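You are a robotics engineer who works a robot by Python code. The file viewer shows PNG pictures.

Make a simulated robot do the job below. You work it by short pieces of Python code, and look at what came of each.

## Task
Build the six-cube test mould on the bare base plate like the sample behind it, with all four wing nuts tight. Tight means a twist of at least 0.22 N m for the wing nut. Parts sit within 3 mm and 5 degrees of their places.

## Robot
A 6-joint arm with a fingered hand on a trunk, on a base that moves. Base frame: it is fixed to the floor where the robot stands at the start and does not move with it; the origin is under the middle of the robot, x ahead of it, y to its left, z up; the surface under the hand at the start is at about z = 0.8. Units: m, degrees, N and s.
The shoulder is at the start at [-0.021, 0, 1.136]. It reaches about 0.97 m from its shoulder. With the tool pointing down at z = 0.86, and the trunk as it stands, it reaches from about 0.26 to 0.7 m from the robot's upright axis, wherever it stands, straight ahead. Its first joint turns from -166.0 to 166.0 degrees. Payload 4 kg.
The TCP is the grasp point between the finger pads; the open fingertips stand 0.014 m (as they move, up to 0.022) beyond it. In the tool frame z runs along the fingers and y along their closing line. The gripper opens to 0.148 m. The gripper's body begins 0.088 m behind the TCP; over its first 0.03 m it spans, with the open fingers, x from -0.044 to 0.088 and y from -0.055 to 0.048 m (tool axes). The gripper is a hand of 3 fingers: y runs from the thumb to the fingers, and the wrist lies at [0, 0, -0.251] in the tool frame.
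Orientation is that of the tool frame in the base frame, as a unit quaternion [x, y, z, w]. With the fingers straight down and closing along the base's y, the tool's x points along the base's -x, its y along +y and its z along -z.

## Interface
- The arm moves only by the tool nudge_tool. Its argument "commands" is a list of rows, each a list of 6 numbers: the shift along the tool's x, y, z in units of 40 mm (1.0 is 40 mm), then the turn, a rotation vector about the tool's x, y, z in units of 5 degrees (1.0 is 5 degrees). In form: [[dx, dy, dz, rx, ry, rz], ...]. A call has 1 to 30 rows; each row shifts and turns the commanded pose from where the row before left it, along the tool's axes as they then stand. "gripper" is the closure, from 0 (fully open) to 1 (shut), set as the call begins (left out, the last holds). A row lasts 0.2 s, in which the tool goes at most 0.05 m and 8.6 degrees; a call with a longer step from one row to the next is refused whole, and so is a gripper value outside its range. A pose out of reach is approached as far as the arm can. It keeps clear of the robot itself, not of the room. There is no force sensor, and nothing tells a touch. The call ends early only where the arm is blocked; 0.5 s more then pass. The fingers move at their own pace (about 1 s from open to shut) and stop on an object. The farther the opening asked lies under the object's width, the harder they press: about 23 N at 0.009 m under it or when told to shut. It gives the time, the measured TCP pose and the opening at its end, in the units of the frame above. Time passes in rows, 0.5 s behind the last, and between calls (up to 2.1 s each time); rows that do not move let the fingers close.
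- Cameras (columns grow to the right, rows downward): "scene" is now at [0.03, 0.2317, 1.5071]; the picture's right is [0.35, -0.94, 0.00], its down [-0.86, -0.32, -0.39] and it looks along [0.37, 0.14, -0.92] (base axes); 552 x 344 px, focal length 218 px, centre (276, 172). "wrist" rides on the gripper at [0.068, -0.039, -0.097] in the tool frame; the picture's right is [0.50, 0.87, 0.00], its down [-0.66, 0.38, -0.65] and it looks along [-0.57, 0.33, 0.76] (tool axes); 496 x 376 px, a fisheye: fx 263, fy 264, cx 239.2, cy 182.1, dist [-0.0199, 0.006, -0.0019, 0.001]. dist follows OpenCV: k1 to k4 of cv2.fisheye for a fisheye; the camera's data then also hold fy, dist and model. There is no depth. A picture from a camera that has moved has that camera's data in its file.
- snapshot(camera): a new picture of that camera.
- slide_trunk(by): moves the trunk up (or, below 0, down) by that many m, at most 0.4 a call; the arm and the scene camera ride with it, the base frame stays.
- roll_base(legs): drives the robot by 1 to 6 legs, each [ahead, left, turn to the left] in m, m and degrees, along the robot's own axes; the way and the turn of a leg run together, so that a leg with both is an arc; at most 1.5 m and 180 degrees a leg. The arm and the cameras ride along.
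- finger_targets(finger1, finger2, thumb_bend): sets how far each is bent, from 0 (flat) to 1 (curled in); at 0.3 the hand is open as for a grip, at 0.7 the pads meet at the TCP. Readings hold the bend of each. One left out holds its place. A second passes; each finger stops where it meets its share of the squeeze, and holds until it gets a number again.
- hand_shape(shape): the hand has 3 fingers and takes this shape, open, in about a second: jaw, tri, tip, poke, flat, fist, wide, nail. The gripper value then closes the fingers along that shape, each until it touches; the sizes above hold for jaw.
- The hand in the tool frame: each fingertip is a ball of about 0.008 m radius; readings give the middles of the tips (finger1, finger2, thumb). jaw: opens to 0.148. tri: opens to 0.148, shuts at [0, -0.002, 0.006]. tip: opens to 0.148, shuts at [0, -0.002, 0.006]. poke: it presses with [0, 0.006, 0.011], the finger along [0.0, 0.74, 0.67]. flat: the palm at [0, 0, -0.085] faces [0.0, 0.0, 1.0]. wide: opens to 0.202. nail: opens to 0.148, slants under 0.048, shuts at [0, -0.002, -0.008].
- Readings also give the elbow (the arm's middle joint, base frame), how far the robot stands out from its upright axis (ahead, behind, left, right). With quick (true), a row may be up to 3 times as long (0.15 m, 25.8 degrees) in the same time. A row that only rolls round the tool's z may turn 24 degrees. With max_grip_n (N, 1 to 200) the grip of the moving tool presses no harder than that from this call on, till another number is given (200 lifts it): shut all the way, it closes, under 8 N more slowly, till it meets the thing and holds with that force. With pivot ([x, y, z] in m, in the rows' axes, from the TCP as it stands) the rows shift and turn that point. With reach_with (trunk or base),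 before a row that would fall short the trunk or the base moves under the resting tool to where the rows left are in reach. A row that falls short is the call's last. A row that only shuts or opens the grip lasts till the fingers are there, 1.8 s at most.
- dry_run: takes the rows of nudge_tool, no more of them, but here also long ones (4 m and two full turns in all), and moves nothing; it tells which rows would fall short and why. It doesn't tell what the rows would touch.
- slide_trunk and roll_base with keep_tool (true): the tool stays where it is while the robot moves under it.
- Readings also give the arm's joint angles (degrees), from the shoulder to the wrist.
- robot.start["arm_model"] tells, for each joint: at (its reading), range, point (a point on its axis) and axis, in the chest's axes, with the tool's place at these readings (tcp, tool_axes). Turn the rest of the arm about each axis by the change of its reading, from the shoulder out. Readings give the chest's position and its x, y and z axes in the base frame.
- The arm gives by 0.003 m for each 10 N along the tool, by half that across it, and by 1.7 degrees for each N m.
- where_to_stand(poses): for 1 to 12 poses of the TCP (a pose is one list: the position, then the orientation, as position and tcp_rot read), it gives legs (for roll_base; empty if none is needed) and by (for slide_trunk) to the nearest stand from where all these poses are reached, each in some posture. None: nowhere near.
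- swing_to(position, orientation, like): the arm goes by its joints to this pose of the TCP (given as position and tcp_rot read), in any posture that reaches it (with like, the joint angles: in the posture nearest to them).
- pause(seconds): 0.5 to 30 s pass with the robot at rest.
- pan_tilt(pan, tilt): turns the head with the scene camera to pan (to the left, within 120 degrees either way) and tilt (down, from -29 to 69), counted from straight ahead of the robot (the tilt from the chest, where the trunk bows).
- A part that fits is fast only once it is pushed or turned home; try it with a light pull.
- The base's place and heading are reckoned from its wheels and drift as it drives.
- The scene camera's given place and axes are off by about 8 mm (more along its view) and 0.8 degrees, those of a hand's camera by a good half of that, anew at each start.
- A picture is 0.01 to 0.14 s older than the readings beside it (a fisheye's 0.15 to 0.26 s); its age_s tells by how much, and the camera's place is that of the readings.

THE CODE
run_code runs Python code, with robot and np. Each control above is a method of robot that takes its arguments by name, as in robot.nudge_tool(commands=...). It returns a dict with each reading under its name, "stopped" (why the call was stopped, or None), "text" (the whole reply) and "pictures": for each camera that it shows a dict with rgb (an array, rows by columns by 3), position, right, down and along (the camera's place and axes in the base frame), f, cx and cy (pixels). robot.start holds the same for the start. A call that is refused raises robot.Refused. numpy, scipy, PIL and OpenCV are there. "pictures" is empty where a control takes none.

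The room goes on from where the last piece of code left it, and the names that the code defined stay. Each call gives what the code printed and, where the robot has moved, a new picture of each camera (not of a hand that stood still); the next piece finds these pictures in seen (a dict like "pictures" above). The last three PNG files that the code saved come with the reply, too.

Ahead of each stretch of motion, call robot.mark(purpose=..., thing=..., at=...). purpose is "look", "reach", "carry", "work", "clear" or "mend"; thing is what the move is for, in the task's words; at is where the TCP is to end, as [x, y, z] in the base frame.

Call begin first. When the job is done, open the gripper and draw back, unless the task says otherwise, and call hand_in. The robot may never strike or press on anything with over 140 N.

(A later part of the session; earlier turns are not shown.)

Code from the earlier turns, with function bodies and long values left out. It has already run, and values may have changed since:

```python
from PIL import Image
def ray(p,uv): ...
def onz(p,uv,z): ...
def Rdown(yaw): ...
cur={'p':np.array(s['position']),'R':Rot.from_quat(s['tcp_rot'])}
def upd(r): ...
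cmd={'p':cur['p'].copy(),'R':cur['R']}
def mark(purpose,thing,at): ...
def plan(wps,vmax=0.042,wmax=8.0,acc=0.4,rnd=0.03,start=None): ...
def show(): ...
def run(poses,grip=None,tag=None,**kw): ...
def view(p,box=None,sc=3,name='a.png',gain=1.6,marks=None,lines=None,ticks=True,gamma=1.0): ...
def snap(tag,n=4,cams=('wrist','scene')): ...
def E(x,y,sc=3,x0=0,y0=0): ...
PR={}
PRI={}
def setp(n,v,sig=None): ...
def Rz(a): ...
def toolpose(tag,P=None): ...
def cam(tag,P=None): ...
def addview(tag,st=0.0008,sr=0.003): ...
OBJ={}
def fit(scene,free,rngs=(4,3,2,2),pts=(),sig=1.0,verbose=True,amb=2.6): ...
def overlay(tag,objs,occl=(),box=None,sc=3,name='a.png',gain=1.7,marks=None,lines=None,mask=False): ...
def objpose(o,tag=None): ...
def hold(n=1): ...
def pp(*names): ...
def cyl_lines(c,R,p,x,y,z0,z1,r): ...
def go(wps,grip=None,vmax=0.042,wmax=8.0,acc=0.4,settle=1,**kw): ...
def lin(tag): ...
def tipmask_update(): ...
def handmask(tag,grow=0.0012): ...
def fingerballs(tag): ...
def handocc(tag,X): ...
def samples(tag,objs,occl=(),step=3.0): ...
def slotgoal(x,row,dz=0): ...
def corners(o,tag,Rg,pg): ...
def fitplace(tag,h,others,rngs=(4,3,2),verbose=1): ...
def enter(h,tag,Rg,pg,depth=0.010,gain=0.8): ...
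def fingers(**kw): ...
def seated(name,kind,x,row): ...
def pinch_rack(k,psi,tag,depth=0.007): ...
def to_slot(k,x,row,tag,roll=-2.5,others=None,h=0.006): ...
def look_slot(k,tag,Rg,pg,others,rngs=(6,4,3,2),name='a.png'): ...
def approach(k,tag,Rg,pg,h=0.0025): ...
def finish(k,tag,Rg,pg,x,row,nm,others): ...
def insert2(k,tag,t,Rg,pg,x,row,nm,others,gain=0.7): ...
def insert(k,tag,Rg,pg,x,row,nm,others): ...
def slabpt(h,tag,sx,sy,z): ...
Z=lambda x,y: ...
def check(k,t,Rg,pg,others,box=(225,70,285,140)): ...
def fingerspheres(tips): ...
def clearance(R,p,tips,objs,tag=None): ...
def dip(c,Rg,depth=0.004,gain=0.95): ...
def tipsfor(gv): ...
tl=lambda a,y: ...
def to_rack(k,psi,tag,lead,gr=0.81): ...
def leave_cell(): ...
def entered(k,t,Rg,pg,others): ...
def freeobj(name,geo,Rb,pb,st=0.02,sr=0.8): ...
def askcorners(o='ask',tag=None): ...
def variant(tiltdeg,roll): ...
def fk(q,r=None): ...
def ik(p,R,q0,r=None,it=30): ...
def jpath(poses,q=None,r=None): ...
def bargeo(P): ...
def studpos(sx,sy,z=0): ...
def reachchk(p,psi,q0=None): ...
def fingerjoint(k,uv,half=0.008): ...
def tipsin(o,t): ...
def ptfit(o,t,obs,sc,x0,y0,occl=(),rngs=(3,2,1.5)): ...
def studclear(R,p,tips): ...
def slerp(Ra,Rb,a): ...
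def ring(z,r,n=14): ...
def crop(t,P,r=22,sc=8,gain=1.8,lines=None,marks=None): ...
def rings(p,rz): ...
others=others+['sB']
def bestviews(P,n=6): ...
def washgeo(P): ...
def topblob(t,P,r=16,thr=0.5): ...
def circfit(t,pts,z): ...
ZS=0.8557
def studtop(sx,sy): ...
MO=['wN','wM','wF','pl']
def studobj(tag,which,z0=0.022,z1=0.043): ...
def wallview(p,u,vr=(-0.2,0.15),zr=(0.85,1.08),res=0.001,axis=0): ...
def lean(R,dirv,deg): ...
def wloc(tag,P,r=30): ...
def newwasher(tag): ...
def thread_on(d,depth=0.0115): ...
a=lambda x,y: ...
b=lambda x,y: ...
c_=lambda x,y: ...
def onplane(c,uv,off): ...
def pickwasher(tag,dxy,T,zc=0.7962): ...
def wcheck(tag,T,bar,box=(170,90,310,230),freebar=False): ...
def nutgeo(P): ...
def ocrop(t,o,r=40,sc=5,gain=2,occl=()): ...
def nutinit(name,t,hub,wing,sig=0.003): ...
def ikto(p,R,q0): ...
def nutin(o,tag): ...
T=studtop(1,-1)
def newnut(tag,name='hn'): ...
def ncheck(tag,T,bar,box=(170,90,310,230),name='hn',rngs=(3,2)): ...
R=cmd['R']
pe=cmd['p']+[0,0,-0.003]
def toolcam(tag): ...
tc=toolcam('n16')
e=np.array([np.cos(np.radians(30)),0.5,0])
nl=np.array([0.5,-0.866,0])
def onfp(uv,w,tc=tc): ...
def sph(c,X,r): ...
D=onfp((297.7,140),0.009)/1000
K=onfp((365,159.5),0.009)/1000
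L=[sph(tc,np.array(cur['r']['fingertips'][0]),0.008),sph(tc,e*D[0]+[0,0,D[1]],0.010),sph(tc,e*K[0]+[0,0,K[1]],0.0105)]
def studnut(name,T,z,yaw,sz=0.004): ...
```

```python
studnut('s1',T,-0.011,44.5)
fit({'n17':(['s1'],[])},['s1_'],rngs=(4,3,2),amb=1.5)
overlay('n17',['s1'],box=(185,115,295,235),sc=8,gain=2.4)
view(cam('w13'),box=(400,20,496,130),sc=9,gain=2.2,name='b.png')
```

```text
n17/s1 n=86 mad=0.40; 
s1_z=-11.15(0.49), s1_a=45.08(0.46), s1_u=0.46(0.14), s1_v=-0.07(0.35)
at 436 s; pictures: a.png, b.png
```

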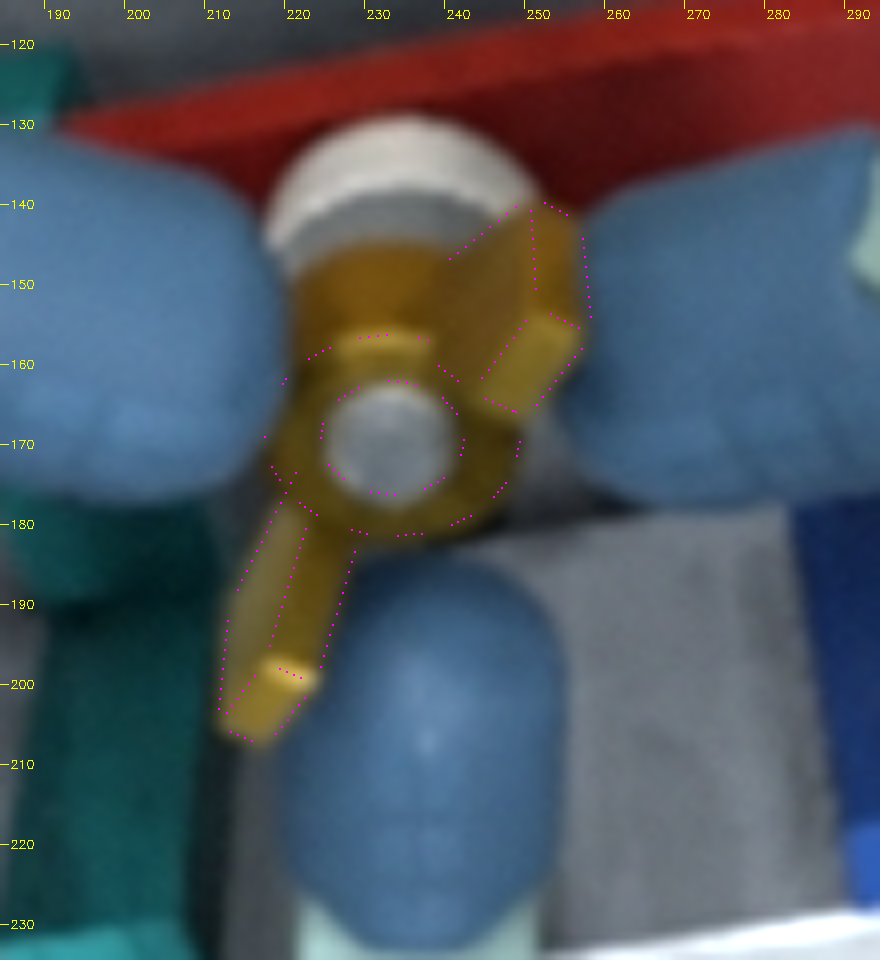

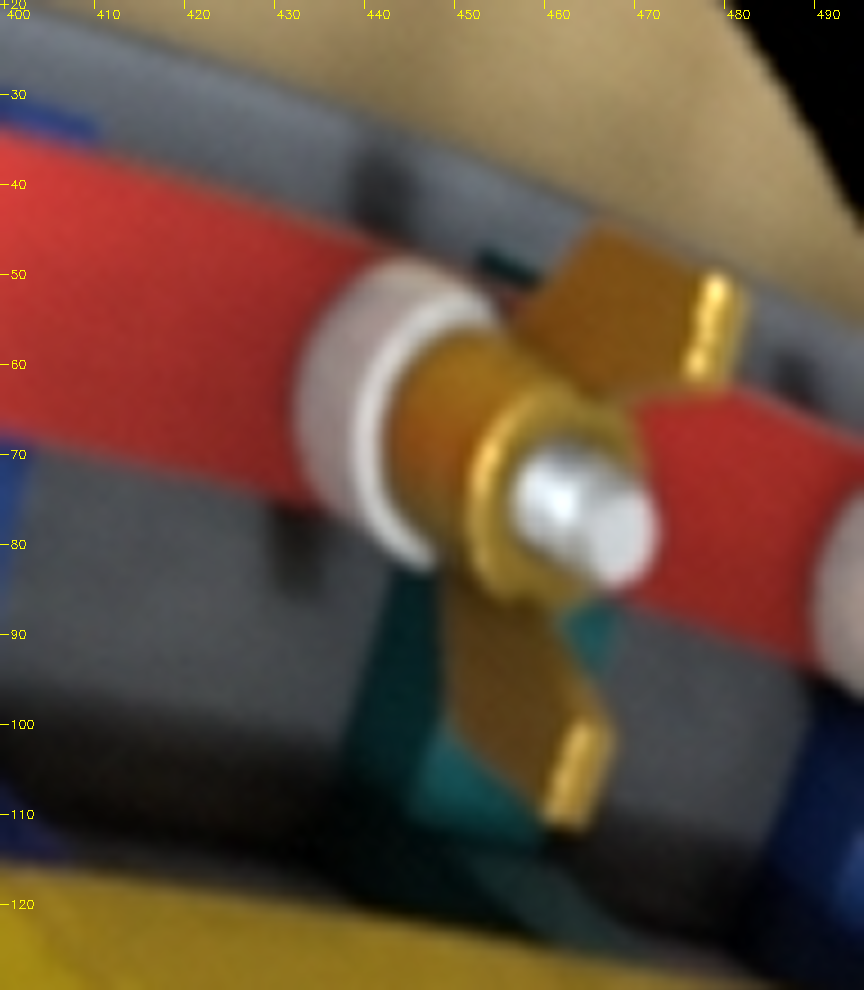

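```python
R=Rdown(45); p0=cmd['p'].copy()
pu=np.array([p0[0],p0[1],0.887])
go([(pu,R)],vmax=0.02,settle=0)
r=robot.hand_shape(shape='jaw'); upd(r); show(); print(r['fingertips'])
mark('reach','wing nut',T+[0,0,0.004])
ph=np.array([p0[0],p0[1],0.874])
run(hold(4)+plan([(ph,R)],vmax=0.007,acc=1)+[(ph,R)]*1,grip=0.76,max_grip_n=12); print(cur['r']['fingertips'])
snap('n18'); addview('n18'); fit({'n18':(MO+['sA'],others)},['n18_'],verbose=1)
fit({'n18':(['s1'],[])},['s1_'],rngs=(4,3,2),amb=1.5); nutin('s1','n18')
overlay('n18',['s1'],box=(170,90,310,230),sc=7,gain=2.4,lines=rings(T+[0,0,-0.0181],[(0.0098,0),(0.0098,-0.008)]))
```

```text
t=437.3 stop=None p=[0.5948 0.0287 0.891 ] yaw=44.92 err_mm=[ 0.4 -0.8  4. ] err_deg=[-0.22 -0.07 -0.08] open=0.0204 bend=[0.7, 0.7, 0.58] j=[38.2, 27.7, 0.0, 118.9, 8.7, 28.1, -161.3]
t=438.2 stop=None p=[0.5949 0.0288 0.8908] yaw=45.02 err_mm=[ 0.4 -0.7  3.8] err_deg=[-0.25  0.04  0.02] open=0.1407 bend=[0.31, 0.31, 0.33] j=[38.2, 27.7, 0.0, 118.9, 8.7, 28.2, -161.3]
[[0.0688, 0.0405, 0.007], [-0.0685, 0.0396, 0.0069], [0.0007, -0.0801, 0.0079]]
t=442.0 stop=None p=[0.5942 0.0278 0.8776] yaw=44.92 err_mm=[-0.2 -1.7  3.6] err_deg=[-0.29  0.15 -0.08] open=0.0357 bend=[0.61, 0.61, 0.6] j=[38.1, 29.5, 0.0, 118.7, 9.1, 26.6, -161.7]
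[[0.0224, 0.0123, 0.0061], [-0.0216, 0.013, 0.0054], [-0.0003, -0.0268, 0.0053]]
n18/wN n=162 mad=0.33; n18/wM n=101 mad=0.39; n18/wF n=104 mad=0.18; n18/pl n=197 mad=0.20; n18/sA n=142 mad=0.26; 
n18/s1 n=66 mad=0.48; 
s1_z=-11.62(0.75), s1_a=45.38(0.74), s1_u=0.37(0.20), s1_v=-0.11(0.37)
s1 in hand [-0.7 -0.8 37.1] yaw,pitch,roll [ 0.5 -0.1 -0.1]
at 442 s; pictures: scene, wrist, a.png
```

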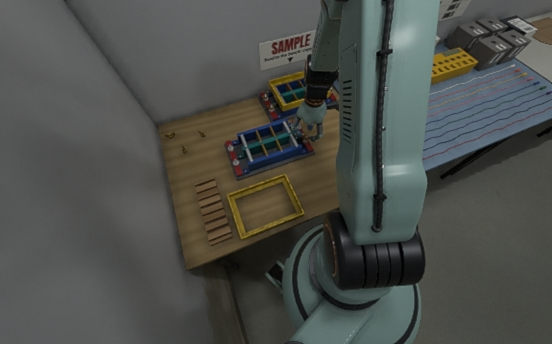

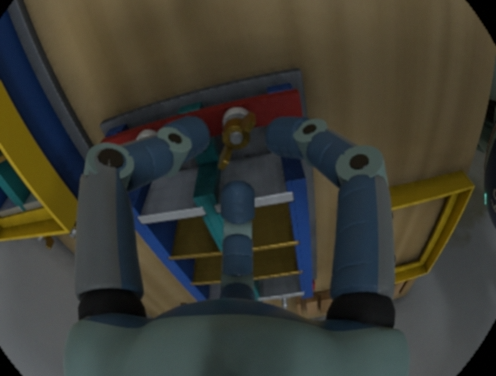

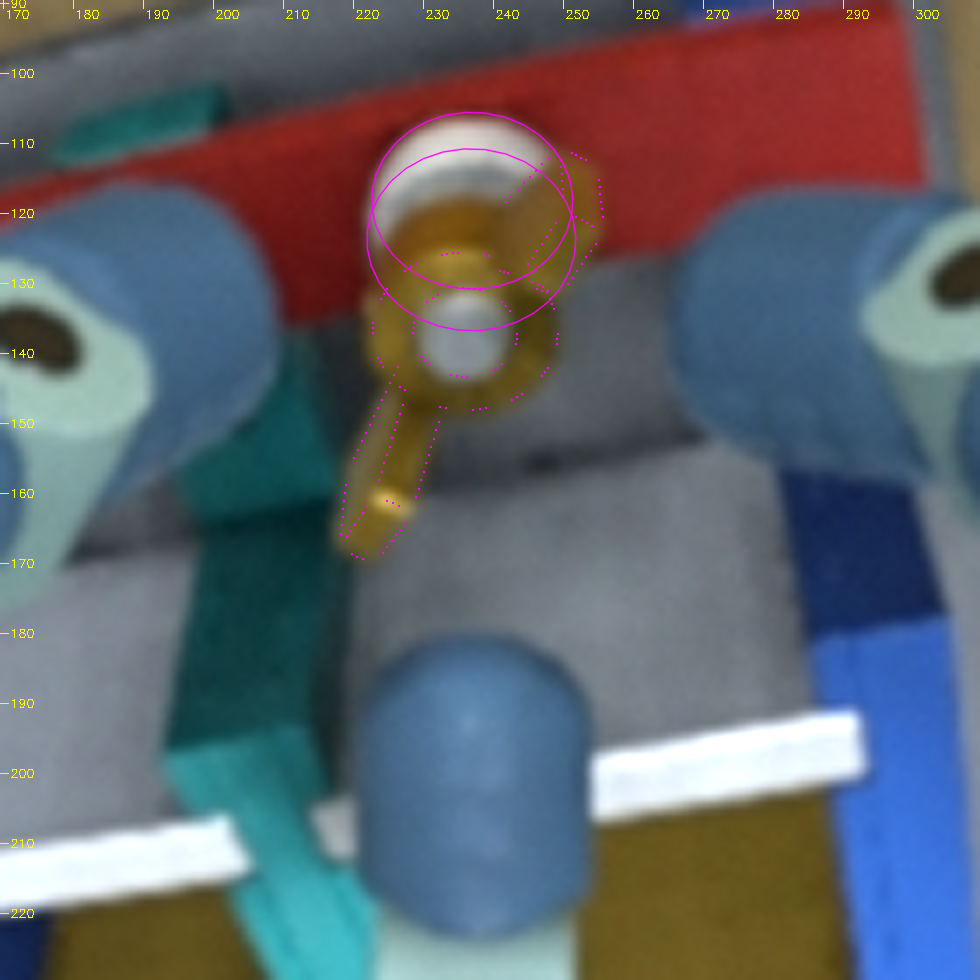

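```python
pp('n18_')
psi=45.0
pg=cmd['p']+R.apply([-0.0006,-0.0005,0]); pg[2]=0.8555
go([(pg,R)],vmax=0.007,settle=1)
run(hold(5),grip=1.0,max_grip_n=12); print(cur['r']['fingertips'])
snap('n19'); addview('n19'); fit({'n19':(MO+['sA'],others)},['n19_'],verbose=1)
fit({'n19':(['s1'],[])},['s1_'],rngs=(4,3,2),amb=1.5); nutin('s1','n19'); tipsin('s1','n19')
overlay('n19',['s1'],box=(170,90,310,230),sc=7,gain=2.4,lines=rings(T+[0,0,-0.0181],[(0.0098,0),(0.0098,-0.008)]))
```

```text
n18_tx=-1.26, n18_ty=0.93, n18_tz=2.83, n18_rx=0.19, n18_ry=0.02, n18_rz=-0.02
t=443.3 stop=None p=[0.5956 0.0294 0.8573] yaw=45.02 err_mm=[ 0.4 -0.1  1.8] err_deg=[-0.28  0.15  0.02] open=0.0357 bend=[0.61, 0.61, 0.6] j=[37.7, 32.3, 0.0, 118.4, 9.9, 24.1, -162.3]
t=445.3 stop=None p=[0.5955 0.0295 0.8574] yaw=45.02 err_mm=[0.3 0.  1.9] err_deg=[-0.28  0.15  0.02] open=0.0119 bend=[0.67, 0.67, 0.66] j=[37.7, 32.3, 0.0, 118.4, 10.0, 24.1, -162.3]
[[0.0118, 0.0077, 0.007], [-0.0118, 0.0074, 0.007], [0.0003, -0.0148, 0.0068]]
n19/wN n=130 mad=0.30; n19/wM n=77 mad=0.27; n19/wF n=66 mad=0.17; n19/pl n=174 mad=0.30; n19/sA n=153 mad=0.27; 
n19/s1 n=80 mad=0.44; 
s1_z=-11.00(0.55), s1_a=45.40(0.51), s1_u=0.54(0.16), s1_v=-0.10(0.36)
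s1 in hand [ 0.7 -0.9 12.8] yaw,pitch,roll [ 0.5 -0.2  0. ]
tips in object frame [array([-11. ,   8.7,   5.9]), array([12.6,  8.2,  5.8]), array([  0.3, -13.9,   6. ])]
at 445 s; pictures: scene, wrist, a.png
```

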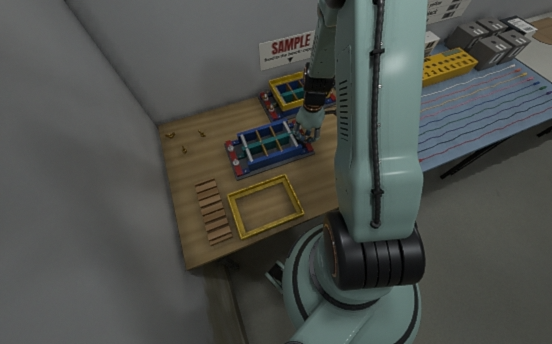

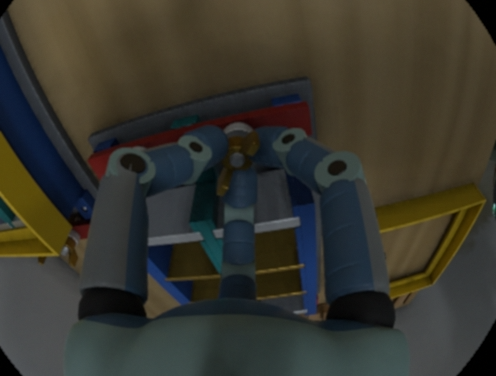

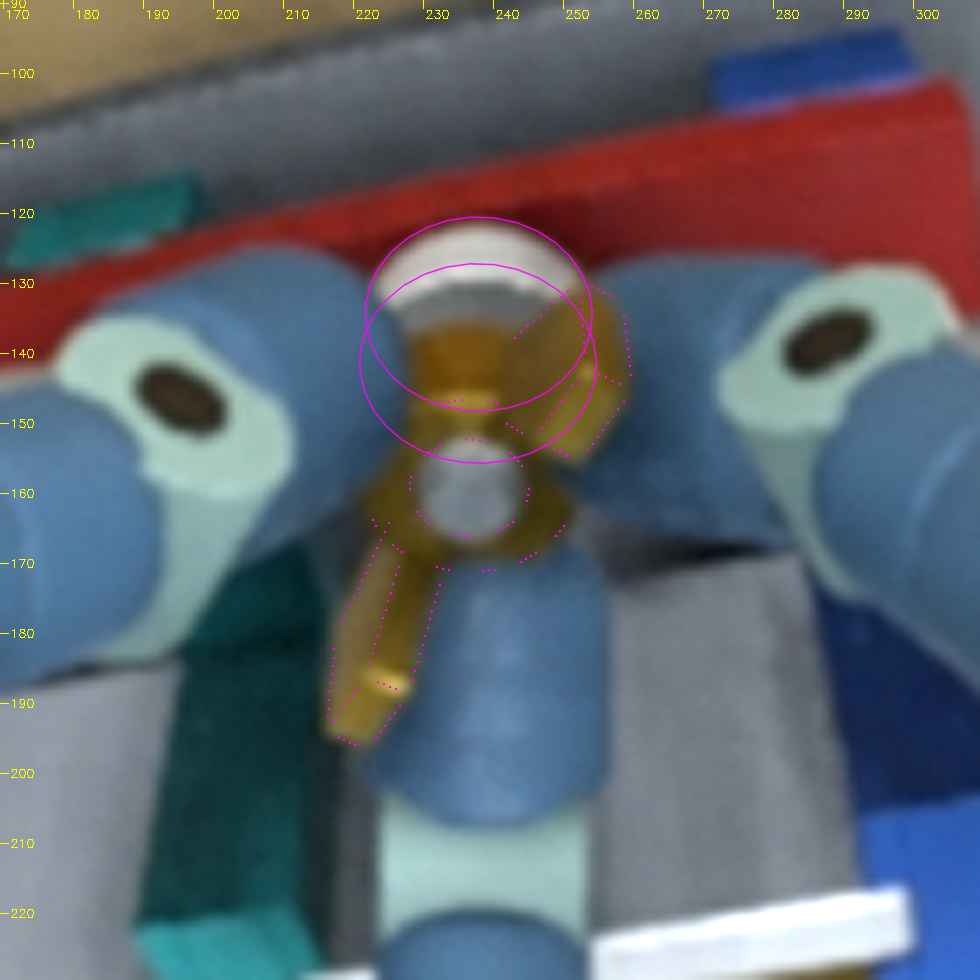

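```python
tc=toolcam('n19'); print('D',onfp((287.7,138.2),0.0075,tc),'K',onfp((338,168),0.0075,tc))
mark('work','wing nut',T+[0,0,0.0])
def turn(deg,dz=0.0,step=8.5,settle=2,**kw):
    """clockwise (seen from above) by deg about the tool axis"""
    global psi
    n=int(np.ceil(abs(deg)/step)); p0=cmd['p'].copy()
    ps=[(p0+[0,0,dz*(k+1)/n],Rdown(psi-deg*(k+1)/n)) for k in range(n)]
    psi-=deg; r=run(ps+[ps[-1]]*settle,**kw); print(r['fingertips']); return r
def scheck(tag,name,bar,box=(170,90,310,230),dyaw=0):
    snap(tag); addview(tag); fit({tag:(MO+[bar],others)},[tag+'_'],verbose=1)
    PR[name+'_a']+=np.radians(dyaw); PRI[name+'_a']=(PR[name+'_a'],0.3); PRI[name+'_z']=(PR[name+'_z'],0.004)
    fit({tag:([name],[])},[name+'_'],rngs=(5,3,2),amb=1.5); nutin(name,tag); tipsin(name,tag)
    Tt=objpose(name)[1]*[1,1,0]+[0,0,ZS]-[PR[name+'_u'],PR[name+'_v'],0]
    overlay(tag,[name],box=box,sc=7,gain=2.4,lines=rings(Tt+[0,0,-0.0181],[(0.0098,0),(0.0098,-0.008)]))
turn(120,dz=-0.0012)
scheck('n20','s1','sA',dyaw=-120)
```

```text
D [30.7 -8.7] K [ 45.8 -39.4]
t=448.8 stop=None p=[0.5963 0.0291 0.8583] yaw=-75.30 err_mm=[ 1.1 -0.4  4. ] err_deg=[-0.24 -0.25 -0.3 ] open=0.0117 bend=[0.68, 0.67, 0.66] j=[37.8, 32.3, 0.0, 118.6, 10.3, 23.6, -42.5]
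[[0.0101, 0.0072, 0.0052], [-0.0118, 0.0074, 0.007], [-0.0005, -0.0132, 0.0063]]
n20/wN n=141 mad=0.36; n20/wM n=204 mad=0.20; n20/wF n=158 mad=0.33; n20/pl n=68 mad=0.86; n20/sA n=100 mad=0.32; 
n20/s1 n=71 mad=0.32; 
s1_z=-12.13(0.57), s1_a=-75.35(0.46), s1_u=0.48(0.28), s1_v=0.44(0.29)
s1 in hand [-0.  -0.5 13.1] yaw,pitch,roll [-0.3  0.3 -0.3]
tips in object frame [array([-10.2,   7.6,   7.9]), array([11.7,  7.9,  6.2]), array([  0.5, -12.7,   6.8])]
at 449 s; pictures: scene, wrist, a.png
```

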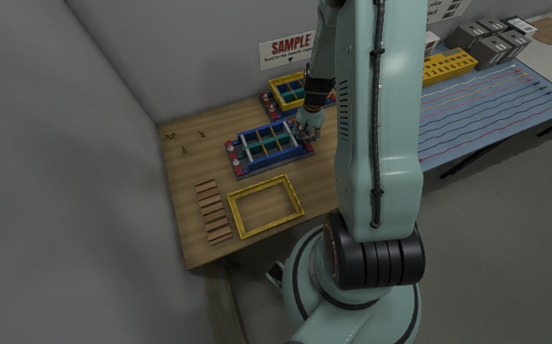

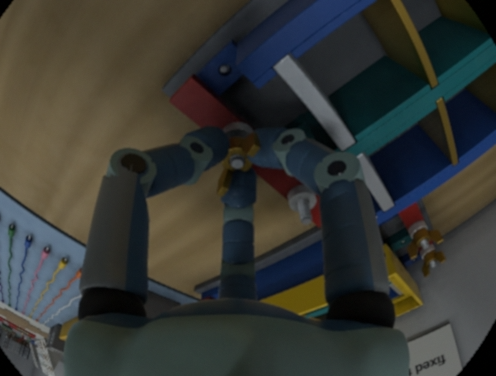

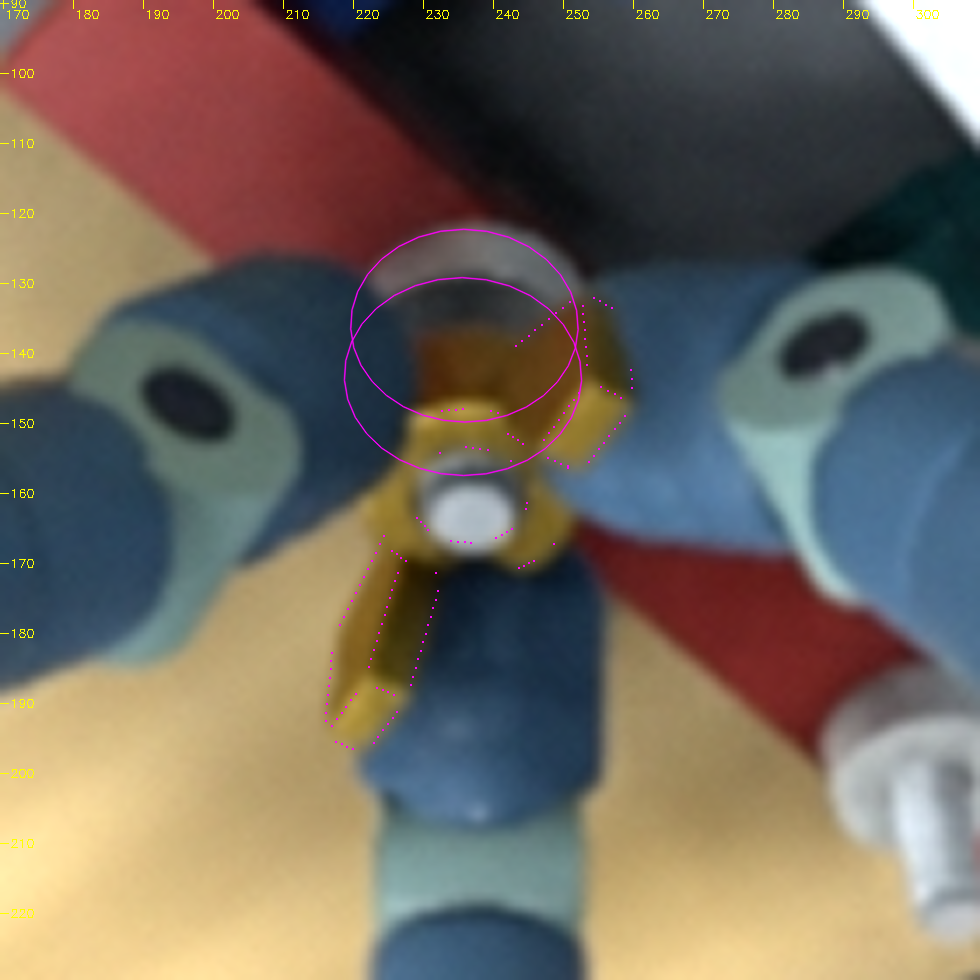

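```python
turn(205,step=17.1)
scheck('n21','s1','sA',dyaw=-205)
Image.fromarray(np.hstack([view(cam(t),box=(210,115,270,205),sc=8,gain=2.4,name=None) for t in('n19','n20','n21')])).save('b.png')
```

```text
t=452.1 stop=None p=[0.5954 0.0283 0.8573] yaw=80.31 err_mm=[ 0.2 -1.2  3. ] err_deg=[0.   0.   0.31] open=0.0117 bend=[0.68, 0.67, 0.66] j=[37.9, 32.5, 0.0, 118.5, 10.6, 23.9, 161.8]
[[0.0101, 0.0072, 0.0052], [-0.0114, 0.0064, 0.007], [0.0005, -0.014, 0.0059]]
n21/wN n=52 mad=0.13; n21/wM n=65 mad=0.71; n21/wF n=175 mad=0.18; n21/pl n=185 mad=0.30; n21/sA n=187 mad=0.27; 
n21/s1 n=71 mad=0.49; 
s1_z=-12.77(0.58), s1_a=-278.78(0.55), s1_u=0.64(0.18), s1_v=0.24(0.35)
s1 in hand [ 0.3 -0.9 13.3] yaw,pitch,roll [ 1.2  0.  -0.1]
tips in object frame [array([-9.7,  8.3,  8.2]), array([11.8,  7. ,  6.4]), array([ -0.5, -13.1,   7.4])]
at 452 s; pictures: scene, wrist, a.png, b.png
```

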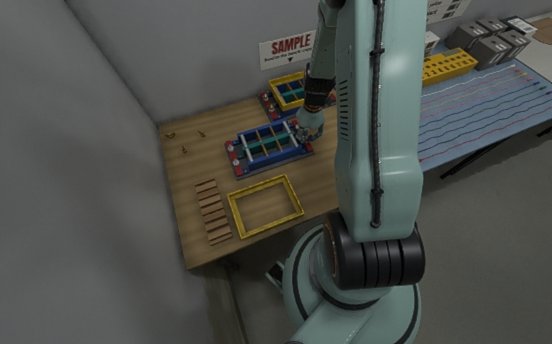

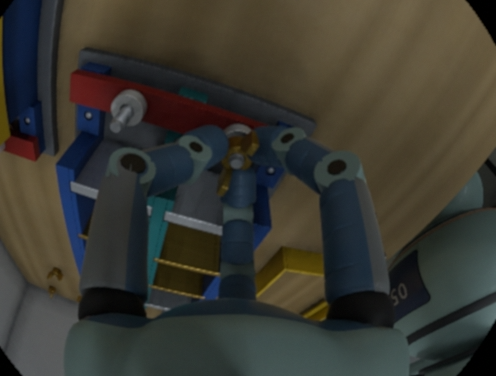

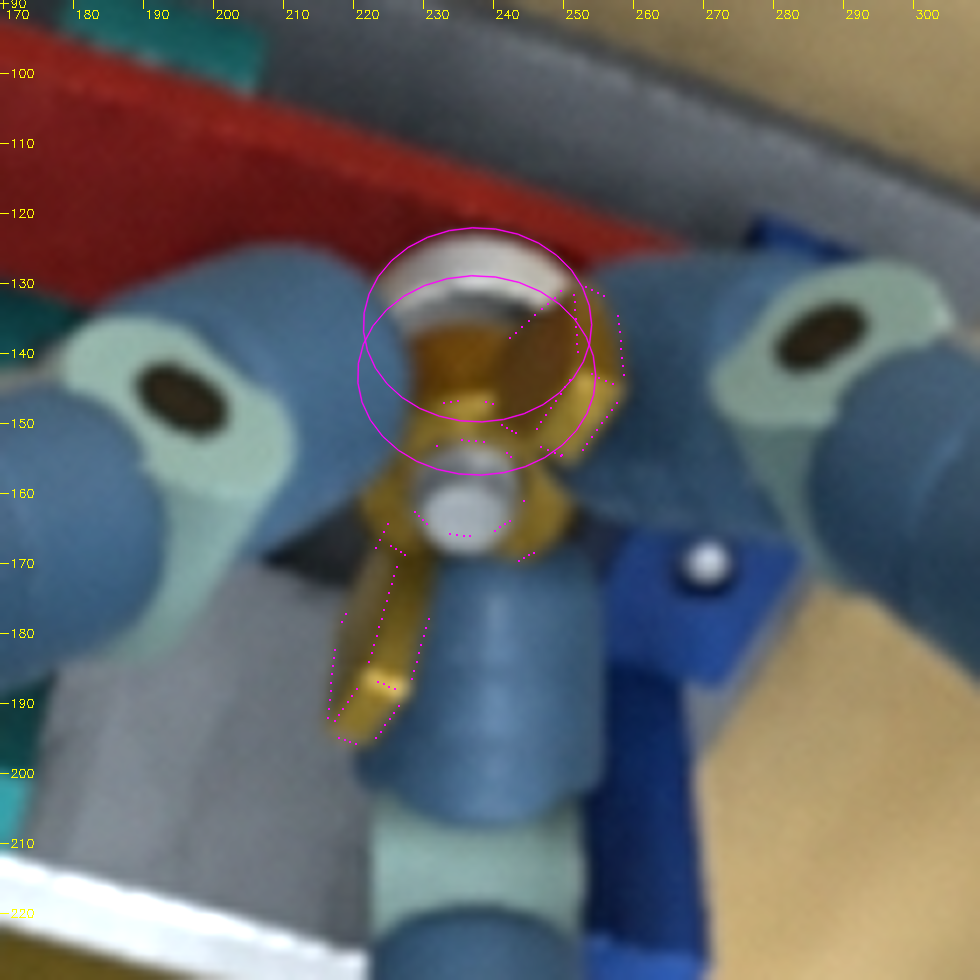

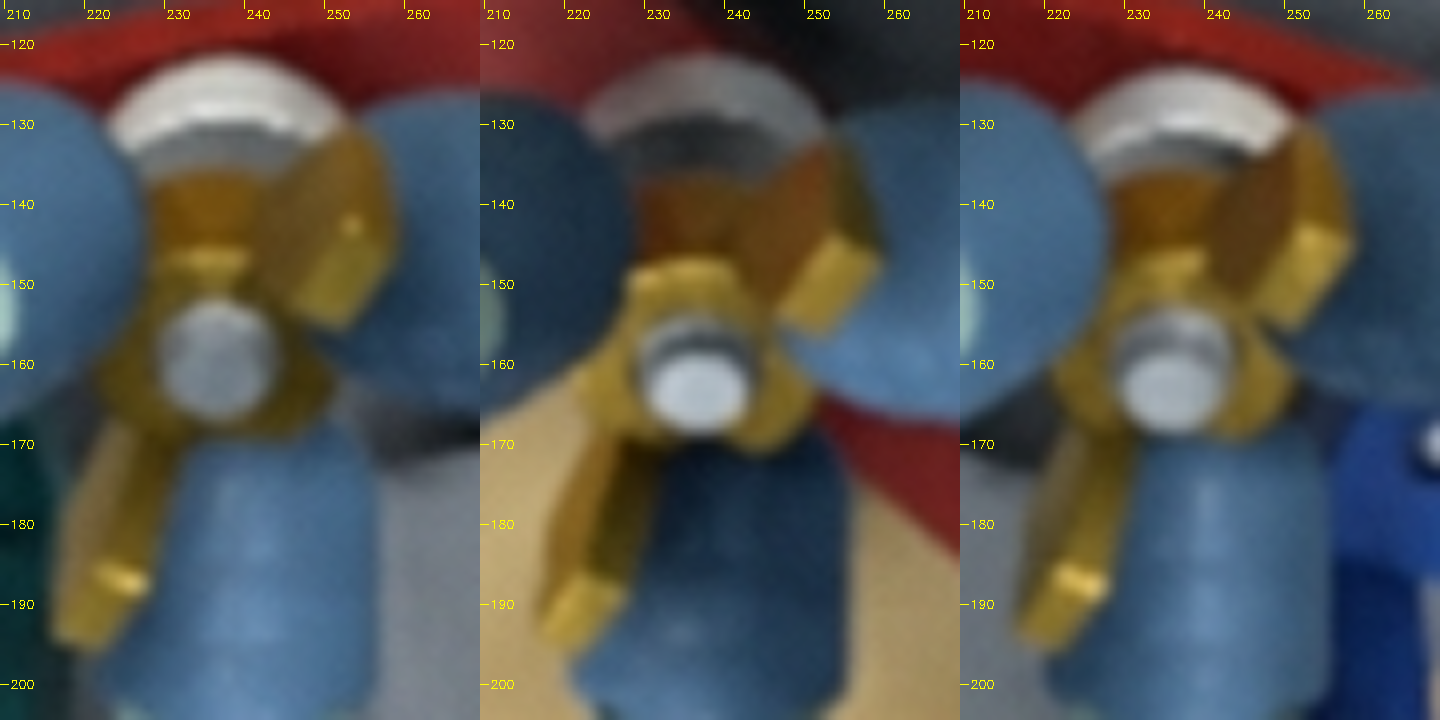

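```python
def windback(back,zgrip,lift=0.023,g=0.79,down=True,dxy=(0,0)):
    global psi
    p0=cmd['p'].copy(); R=cmd['R']; pu=p0+[dxy[0],dxy[1],lift]
    ps=hold(2)+[(p0+[0,0,lift*0.45],R),(pu,R)]
    n=int(np.ceil(back/23.9)); ps+=[(pu,Rdown(psi+back*(k+1)/n)) for k in range(n)]; psi+=back; R=Rdown(psi)
    ps+=[(pu,R)]
    if down:
        pd=pu.copy(); pd[2]=zgrip; ps+=[(pu+(pd-pu)*a,R) for a in(0.35,0.75,1,1,1)]
    else: ps+=[(pu,R)]
    r=run(ps,grip=g); print(r['fingertips'])
windback(300,0.8563,down=False)
scheck('n22','s1','sA')
```

```text
t=456.6 stop=None p=[0.5943 0.0276 0.8796] yaw=20.25 err_mm=[-0.9 -1.9  2.3] err_deg=[-0.12  0.11  0.25] open=0.0307 bend=[0.62, 0.62, 0.62] j=[38.1, 29.3, 0.0, 118.6, 9.1, 27.0, -137.0]
[[0.0204, 0.0119, 0.0064], [-0.0211, 0.0122, 0.0062], [0.0004, -0.024, 0.0054]]
n22/wN n=49 mad=0.71; n22/wM n=133 mad=0.39; n22/wF n=121 mad=0.37; n22/pl n=126 mad=0.32; n22/sA n=90 mad=0.45; 
n22/s1 n=71 mad=0.45; 
s1_z=-10.43(0.71), s1_a=-279.03(0.71), s1_u=0.20(0.28), s1_v=-0.14(0.31)
s1 in hand [ 0.6 -0.6 34.3] yaw,pitch,roll [61.2 -0.  -0.3]
tips in object frame [array([ 1.4, 23.2, 28. ]), array([ 21.7, -13. ,  28. ]), array([-20.4, -11.6,  28.8])]
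at 457 s; pictures: scene, wrist, a.png
```

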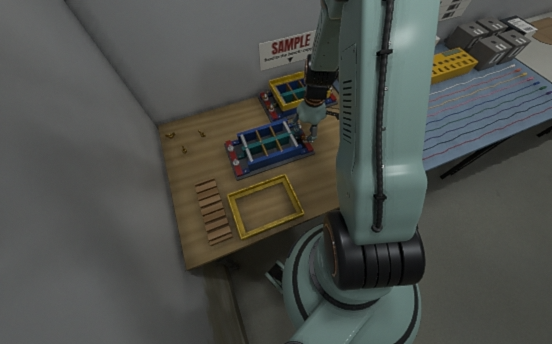

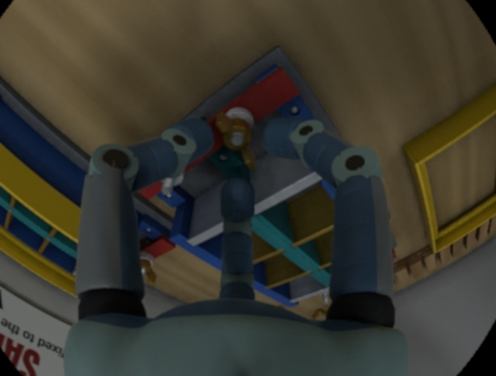

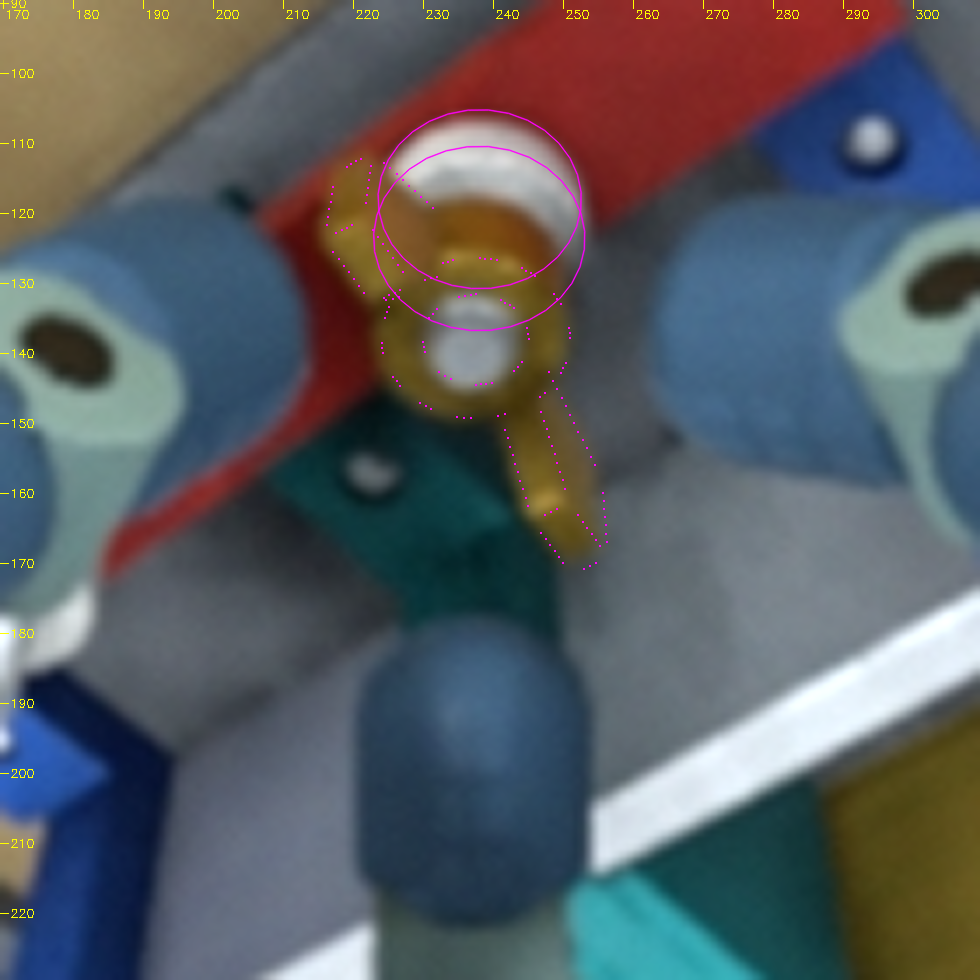

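```python
Image.fromarray(np.hstack([view(cam(t),box=(212,100,262,175),sc=12,gain=2.4,name=None) for t in('n18','n22')])).save('b.png')
pp('n22_')
```

```text
n22_tx=0.20, n22_ty=-0.86, n22_tz=-0.06, n22_rx=0.16, n22_ry=0.09, n22_rz=-0.66
at 457 s; pictures: b.png
```

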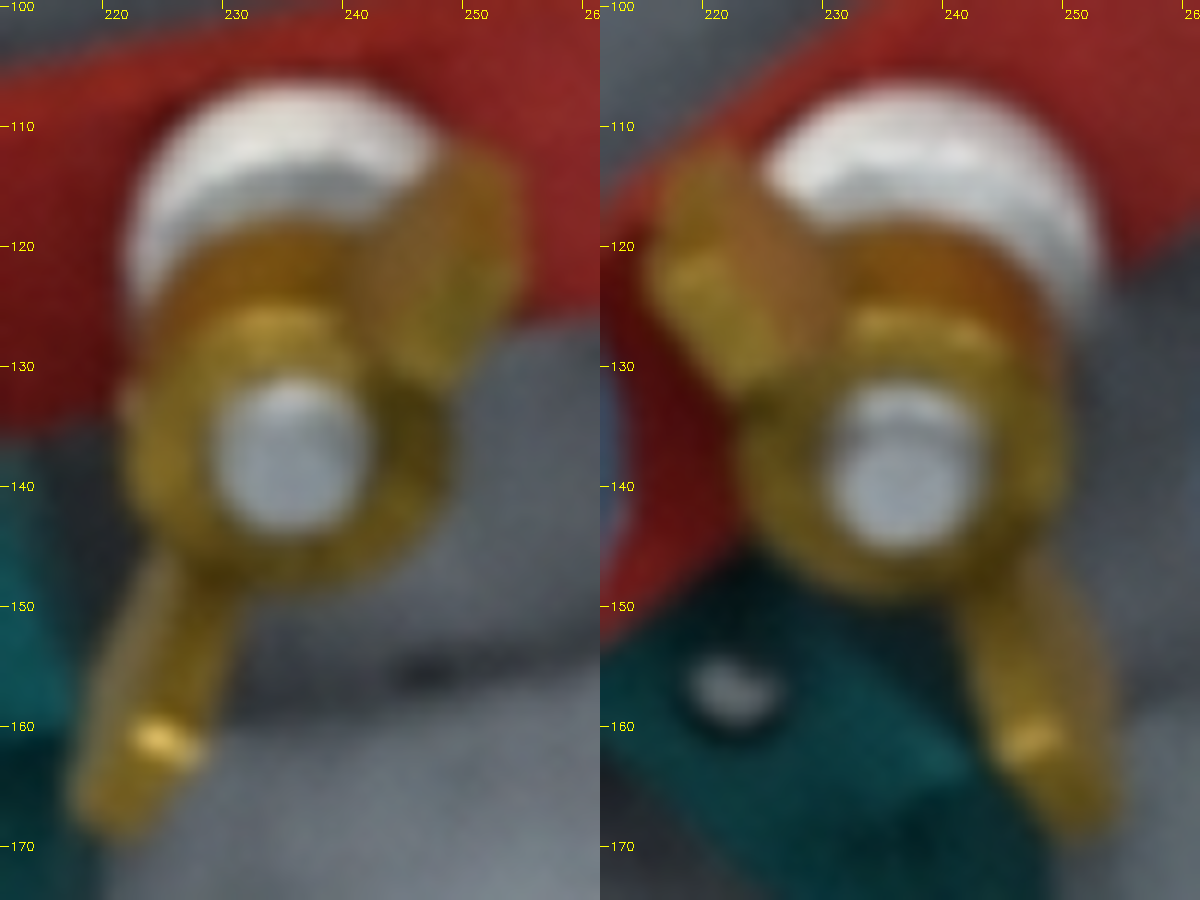

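```python
def regrip_turn(zg,deg,force=12,dxy=(0,0),step=23.9):
    global psi
    R=cmd['R']; pu=cmd['p'].copy(); pd=pu+[dxy[0],dxy[1],0]; pd[2]=zg
    if abs(pu[2]-zg)>0.004: run([(pu+(pd-pu)*a,R) for a in(0.35,0.75,1)])
    n=int(np.ceil(deg/step)); ps=hold(4)+[(pd,Rdown(psi-deg*(k+1)/n)) for k in range(n)]; psi-=deg
    r=run(ps+[ps[-1]]*2,grip=1.0,max_grip_n=force); print(r['fingertips'])
regrip_turn(0.8560,271)
scheck('n23','s1','sA',dyaw=-271)
```

```text
t=457.7 stop=None p=[0.5941 0.0289 0.8598] yaw=20.25 err_mm=[-1.1 -0.6  3.8] err_deg=[-0.11 -0.01  0.25] open=0.0307 bend=[0.62, 0.62, 0.62] j=[37.8, 32.0, 0.0, 118.6, 10.0, 24.3, -137.6]
t=461.8 stop=None p=[0.5953 0.0296 0.857 ] yaw=109.28 err_mm=[0.1 0.1 1. ] err_deg=[-0.1   0.24  0.28] open=0.0191 bend=[0.67, 0.69, 0.64] j=[37.9, 32.3, 0.0, 118.4, 10.2, 24.3, 133.1]
[[0.0112, 0.0073, 0.0055], [-0.0111, 0.0035, 0.0039], [0.0005, -0.0148, 0.005]]
n23/wN n=76 mad=0.28; n23/wM n=166 mad=0.75; n23/wF n=209 mad=0.19; n23/pl n=122 mad=0.40; n23/sA n=179 mad=0.28; 
n23/s1 n=53 mad=0.38; 
s1_z=-14.01(0.58), s1_a=-550.76(0.58), s1_u=0.23(0.30), s1_v=0.25(0.27)
s1 in hand [ 0.9 -0.7 15.8] yaw,pitch,roll [60.1  0.2 -0. ]
tips in object frame [array([ 1.8, 12.9, 10.4]), array([ 9.6, -8.3, 12. ]), array([-12. ,  -7.4,  10.8])]
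at 462 s; pictures: scene, wrist, a.png
```

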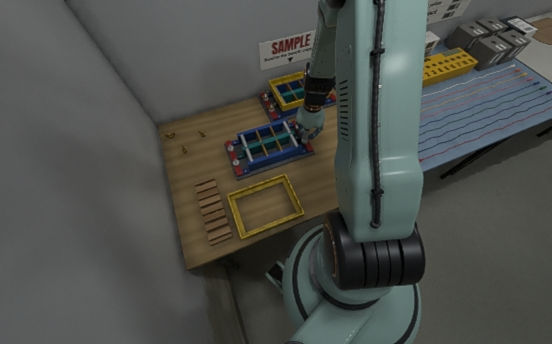

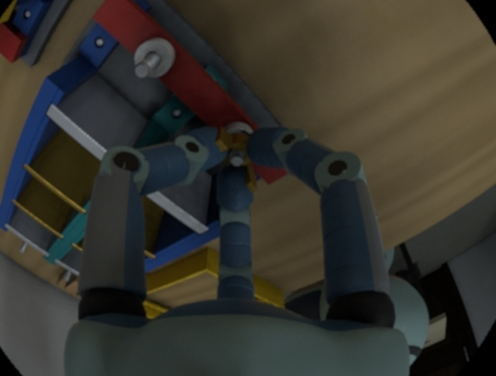

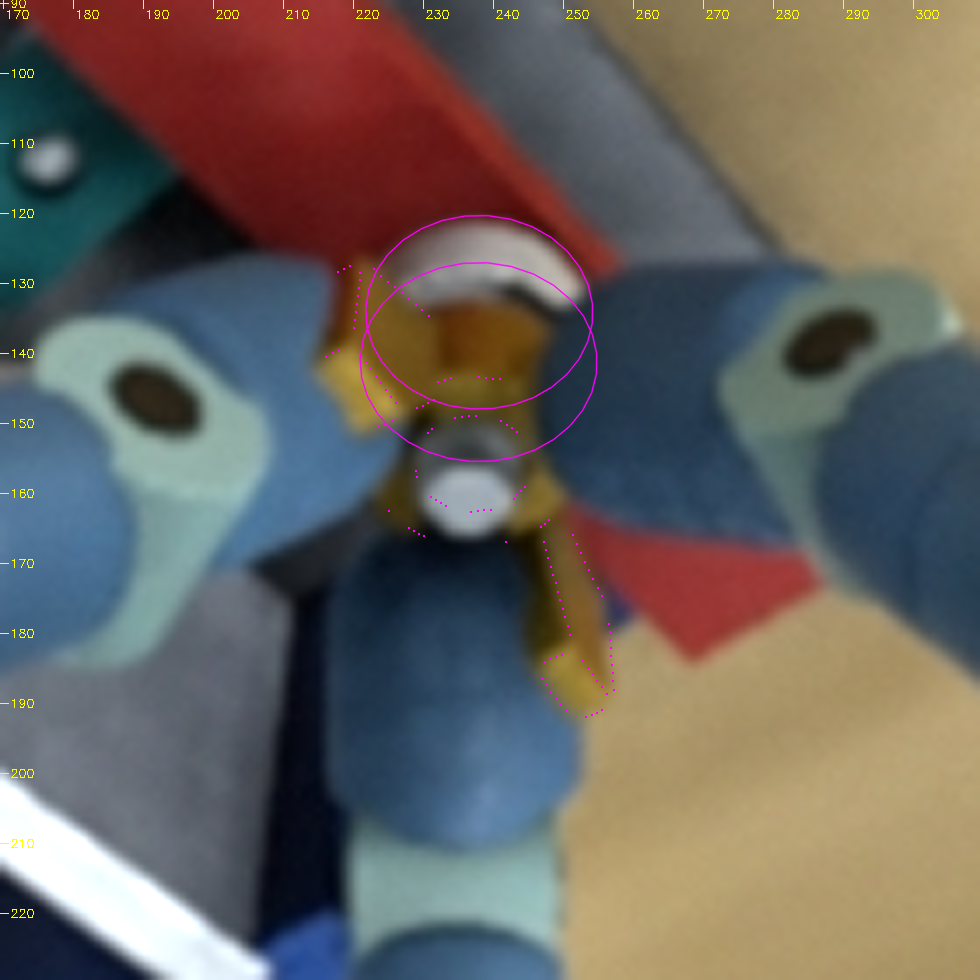

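```python
Rs,ps_=objpose('sp'); Ts=ps_+Rs@[-PR['sx'],-PR['sy'],0]; Ts[2]=ZS; print(Ts)
c=cam('w13'); e13=lambda x,y:E(x,y,9,400,20)
print('stud top',onz(c,np.array(e13(612,537)),ZS))
view(cam('n20'),box=(395,205,465,290),sc=11,gain=2.2,name='a.png')
view(cam('w14'),box=(420,35,496,135),sc=9,gain=2.2,name='b.png')
```

```text
[0.7929 0.0887 0.8557]
stud top [0.79   0.0889 0.8557]
at 462 s; pictures: a.png, b.png
```

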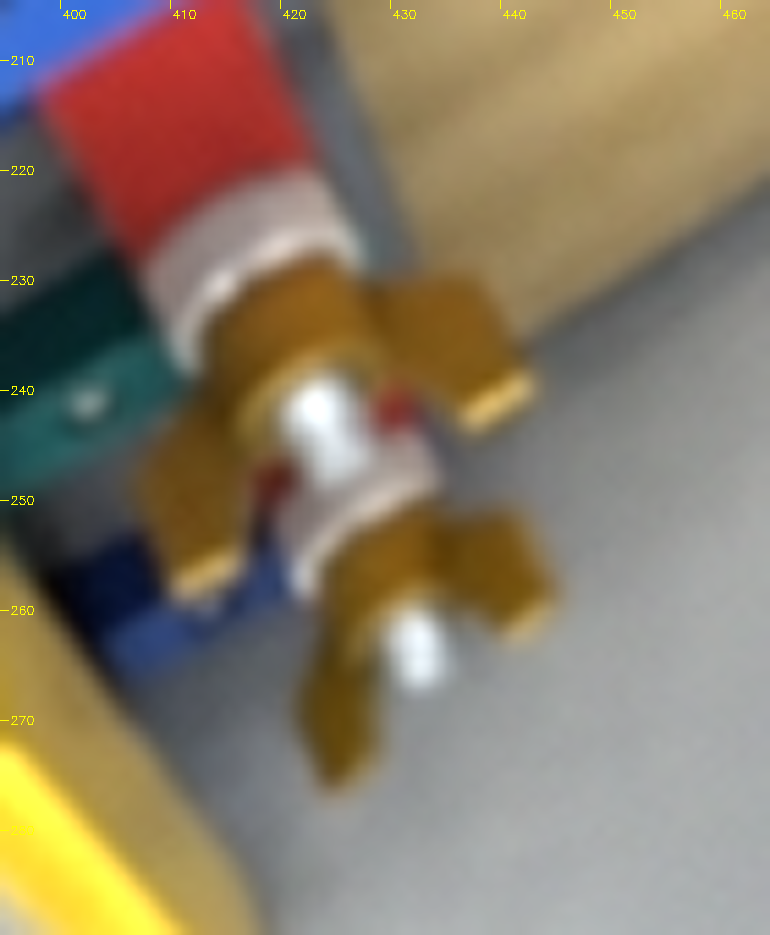

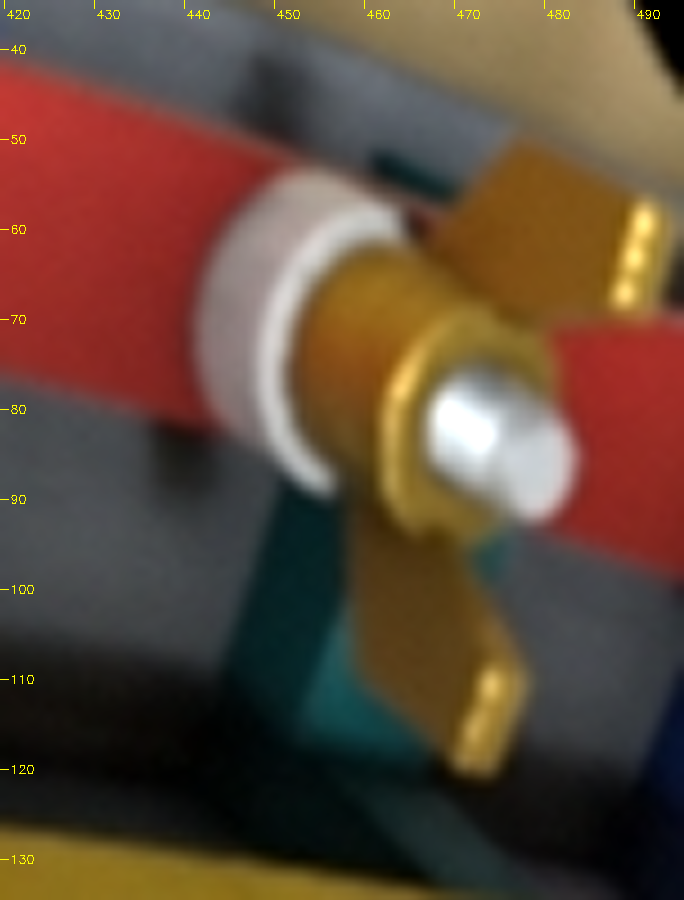

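```python
windback(300,0.8520,lift=0.021)
regrip_turn(0.8520,180,force=200)
scheck('n24','s1','sA',dyaw=-180)
```

```text
t=467.2 stop=None p=[0.5952 0.0287 0.8535] yaw=49.38 err_mm=[ 0.  -0.8  1.5] err_deg=[-0.15  0.07  0.38] open=0.0316 bend=[0.62, 0.62, 0.61] j=[37.8, 32.8, 0.0, 118.3, 10.3, 23.8, -167.1]
[[0.02, 0.0121, 0.0064], [-0.0202, 0.0125, 0.0062], [-0.0007, -0.024, 0.006]]
t=470.8 stop=None p=[0.5975 0.029  0.8544] yaw=-130.46 err_mm=[ 2.3 -0.5  2.4] err_deg=[-0.14 -0.29  0.54] open=0.0136 bend=[0.68, 0.68, 0.65] j=[37.8, 32.8, 0.0, 118.4, 10.7, 23.3, 12.6]
[[0.0104, 0.0048, 0.0063], [-0.0097, 0.0082, 0.0052], [-0.0004, -0.0139, 0.0041]]
n24/wN n=148 mad=0.21; n24/wM n=132 mad=0.49; n24/wF n=135 mad=0.12; n24/pl n=12 mad=0.20; n24/sA n=185 mad=0.25; 
n24/s1 n=32 mad=0.79; 
s1_z=-13.97(0.71), s1_a=-726.28(1.92), s1_u=0.17(0.26), s1_v=-0.01(0.39)
s1 in hand [-1.5 -0.8 11.4] yaw,pitch,roll [124.5   0.2   0. ]
tips in object frame [array([11.3,  6.6,  5.1]), array([  2.8, -11.8,   6.2]), array([-10.2,   8.3,   7.2])]
at 471 s; pictures: scene, wrist, a.png
```

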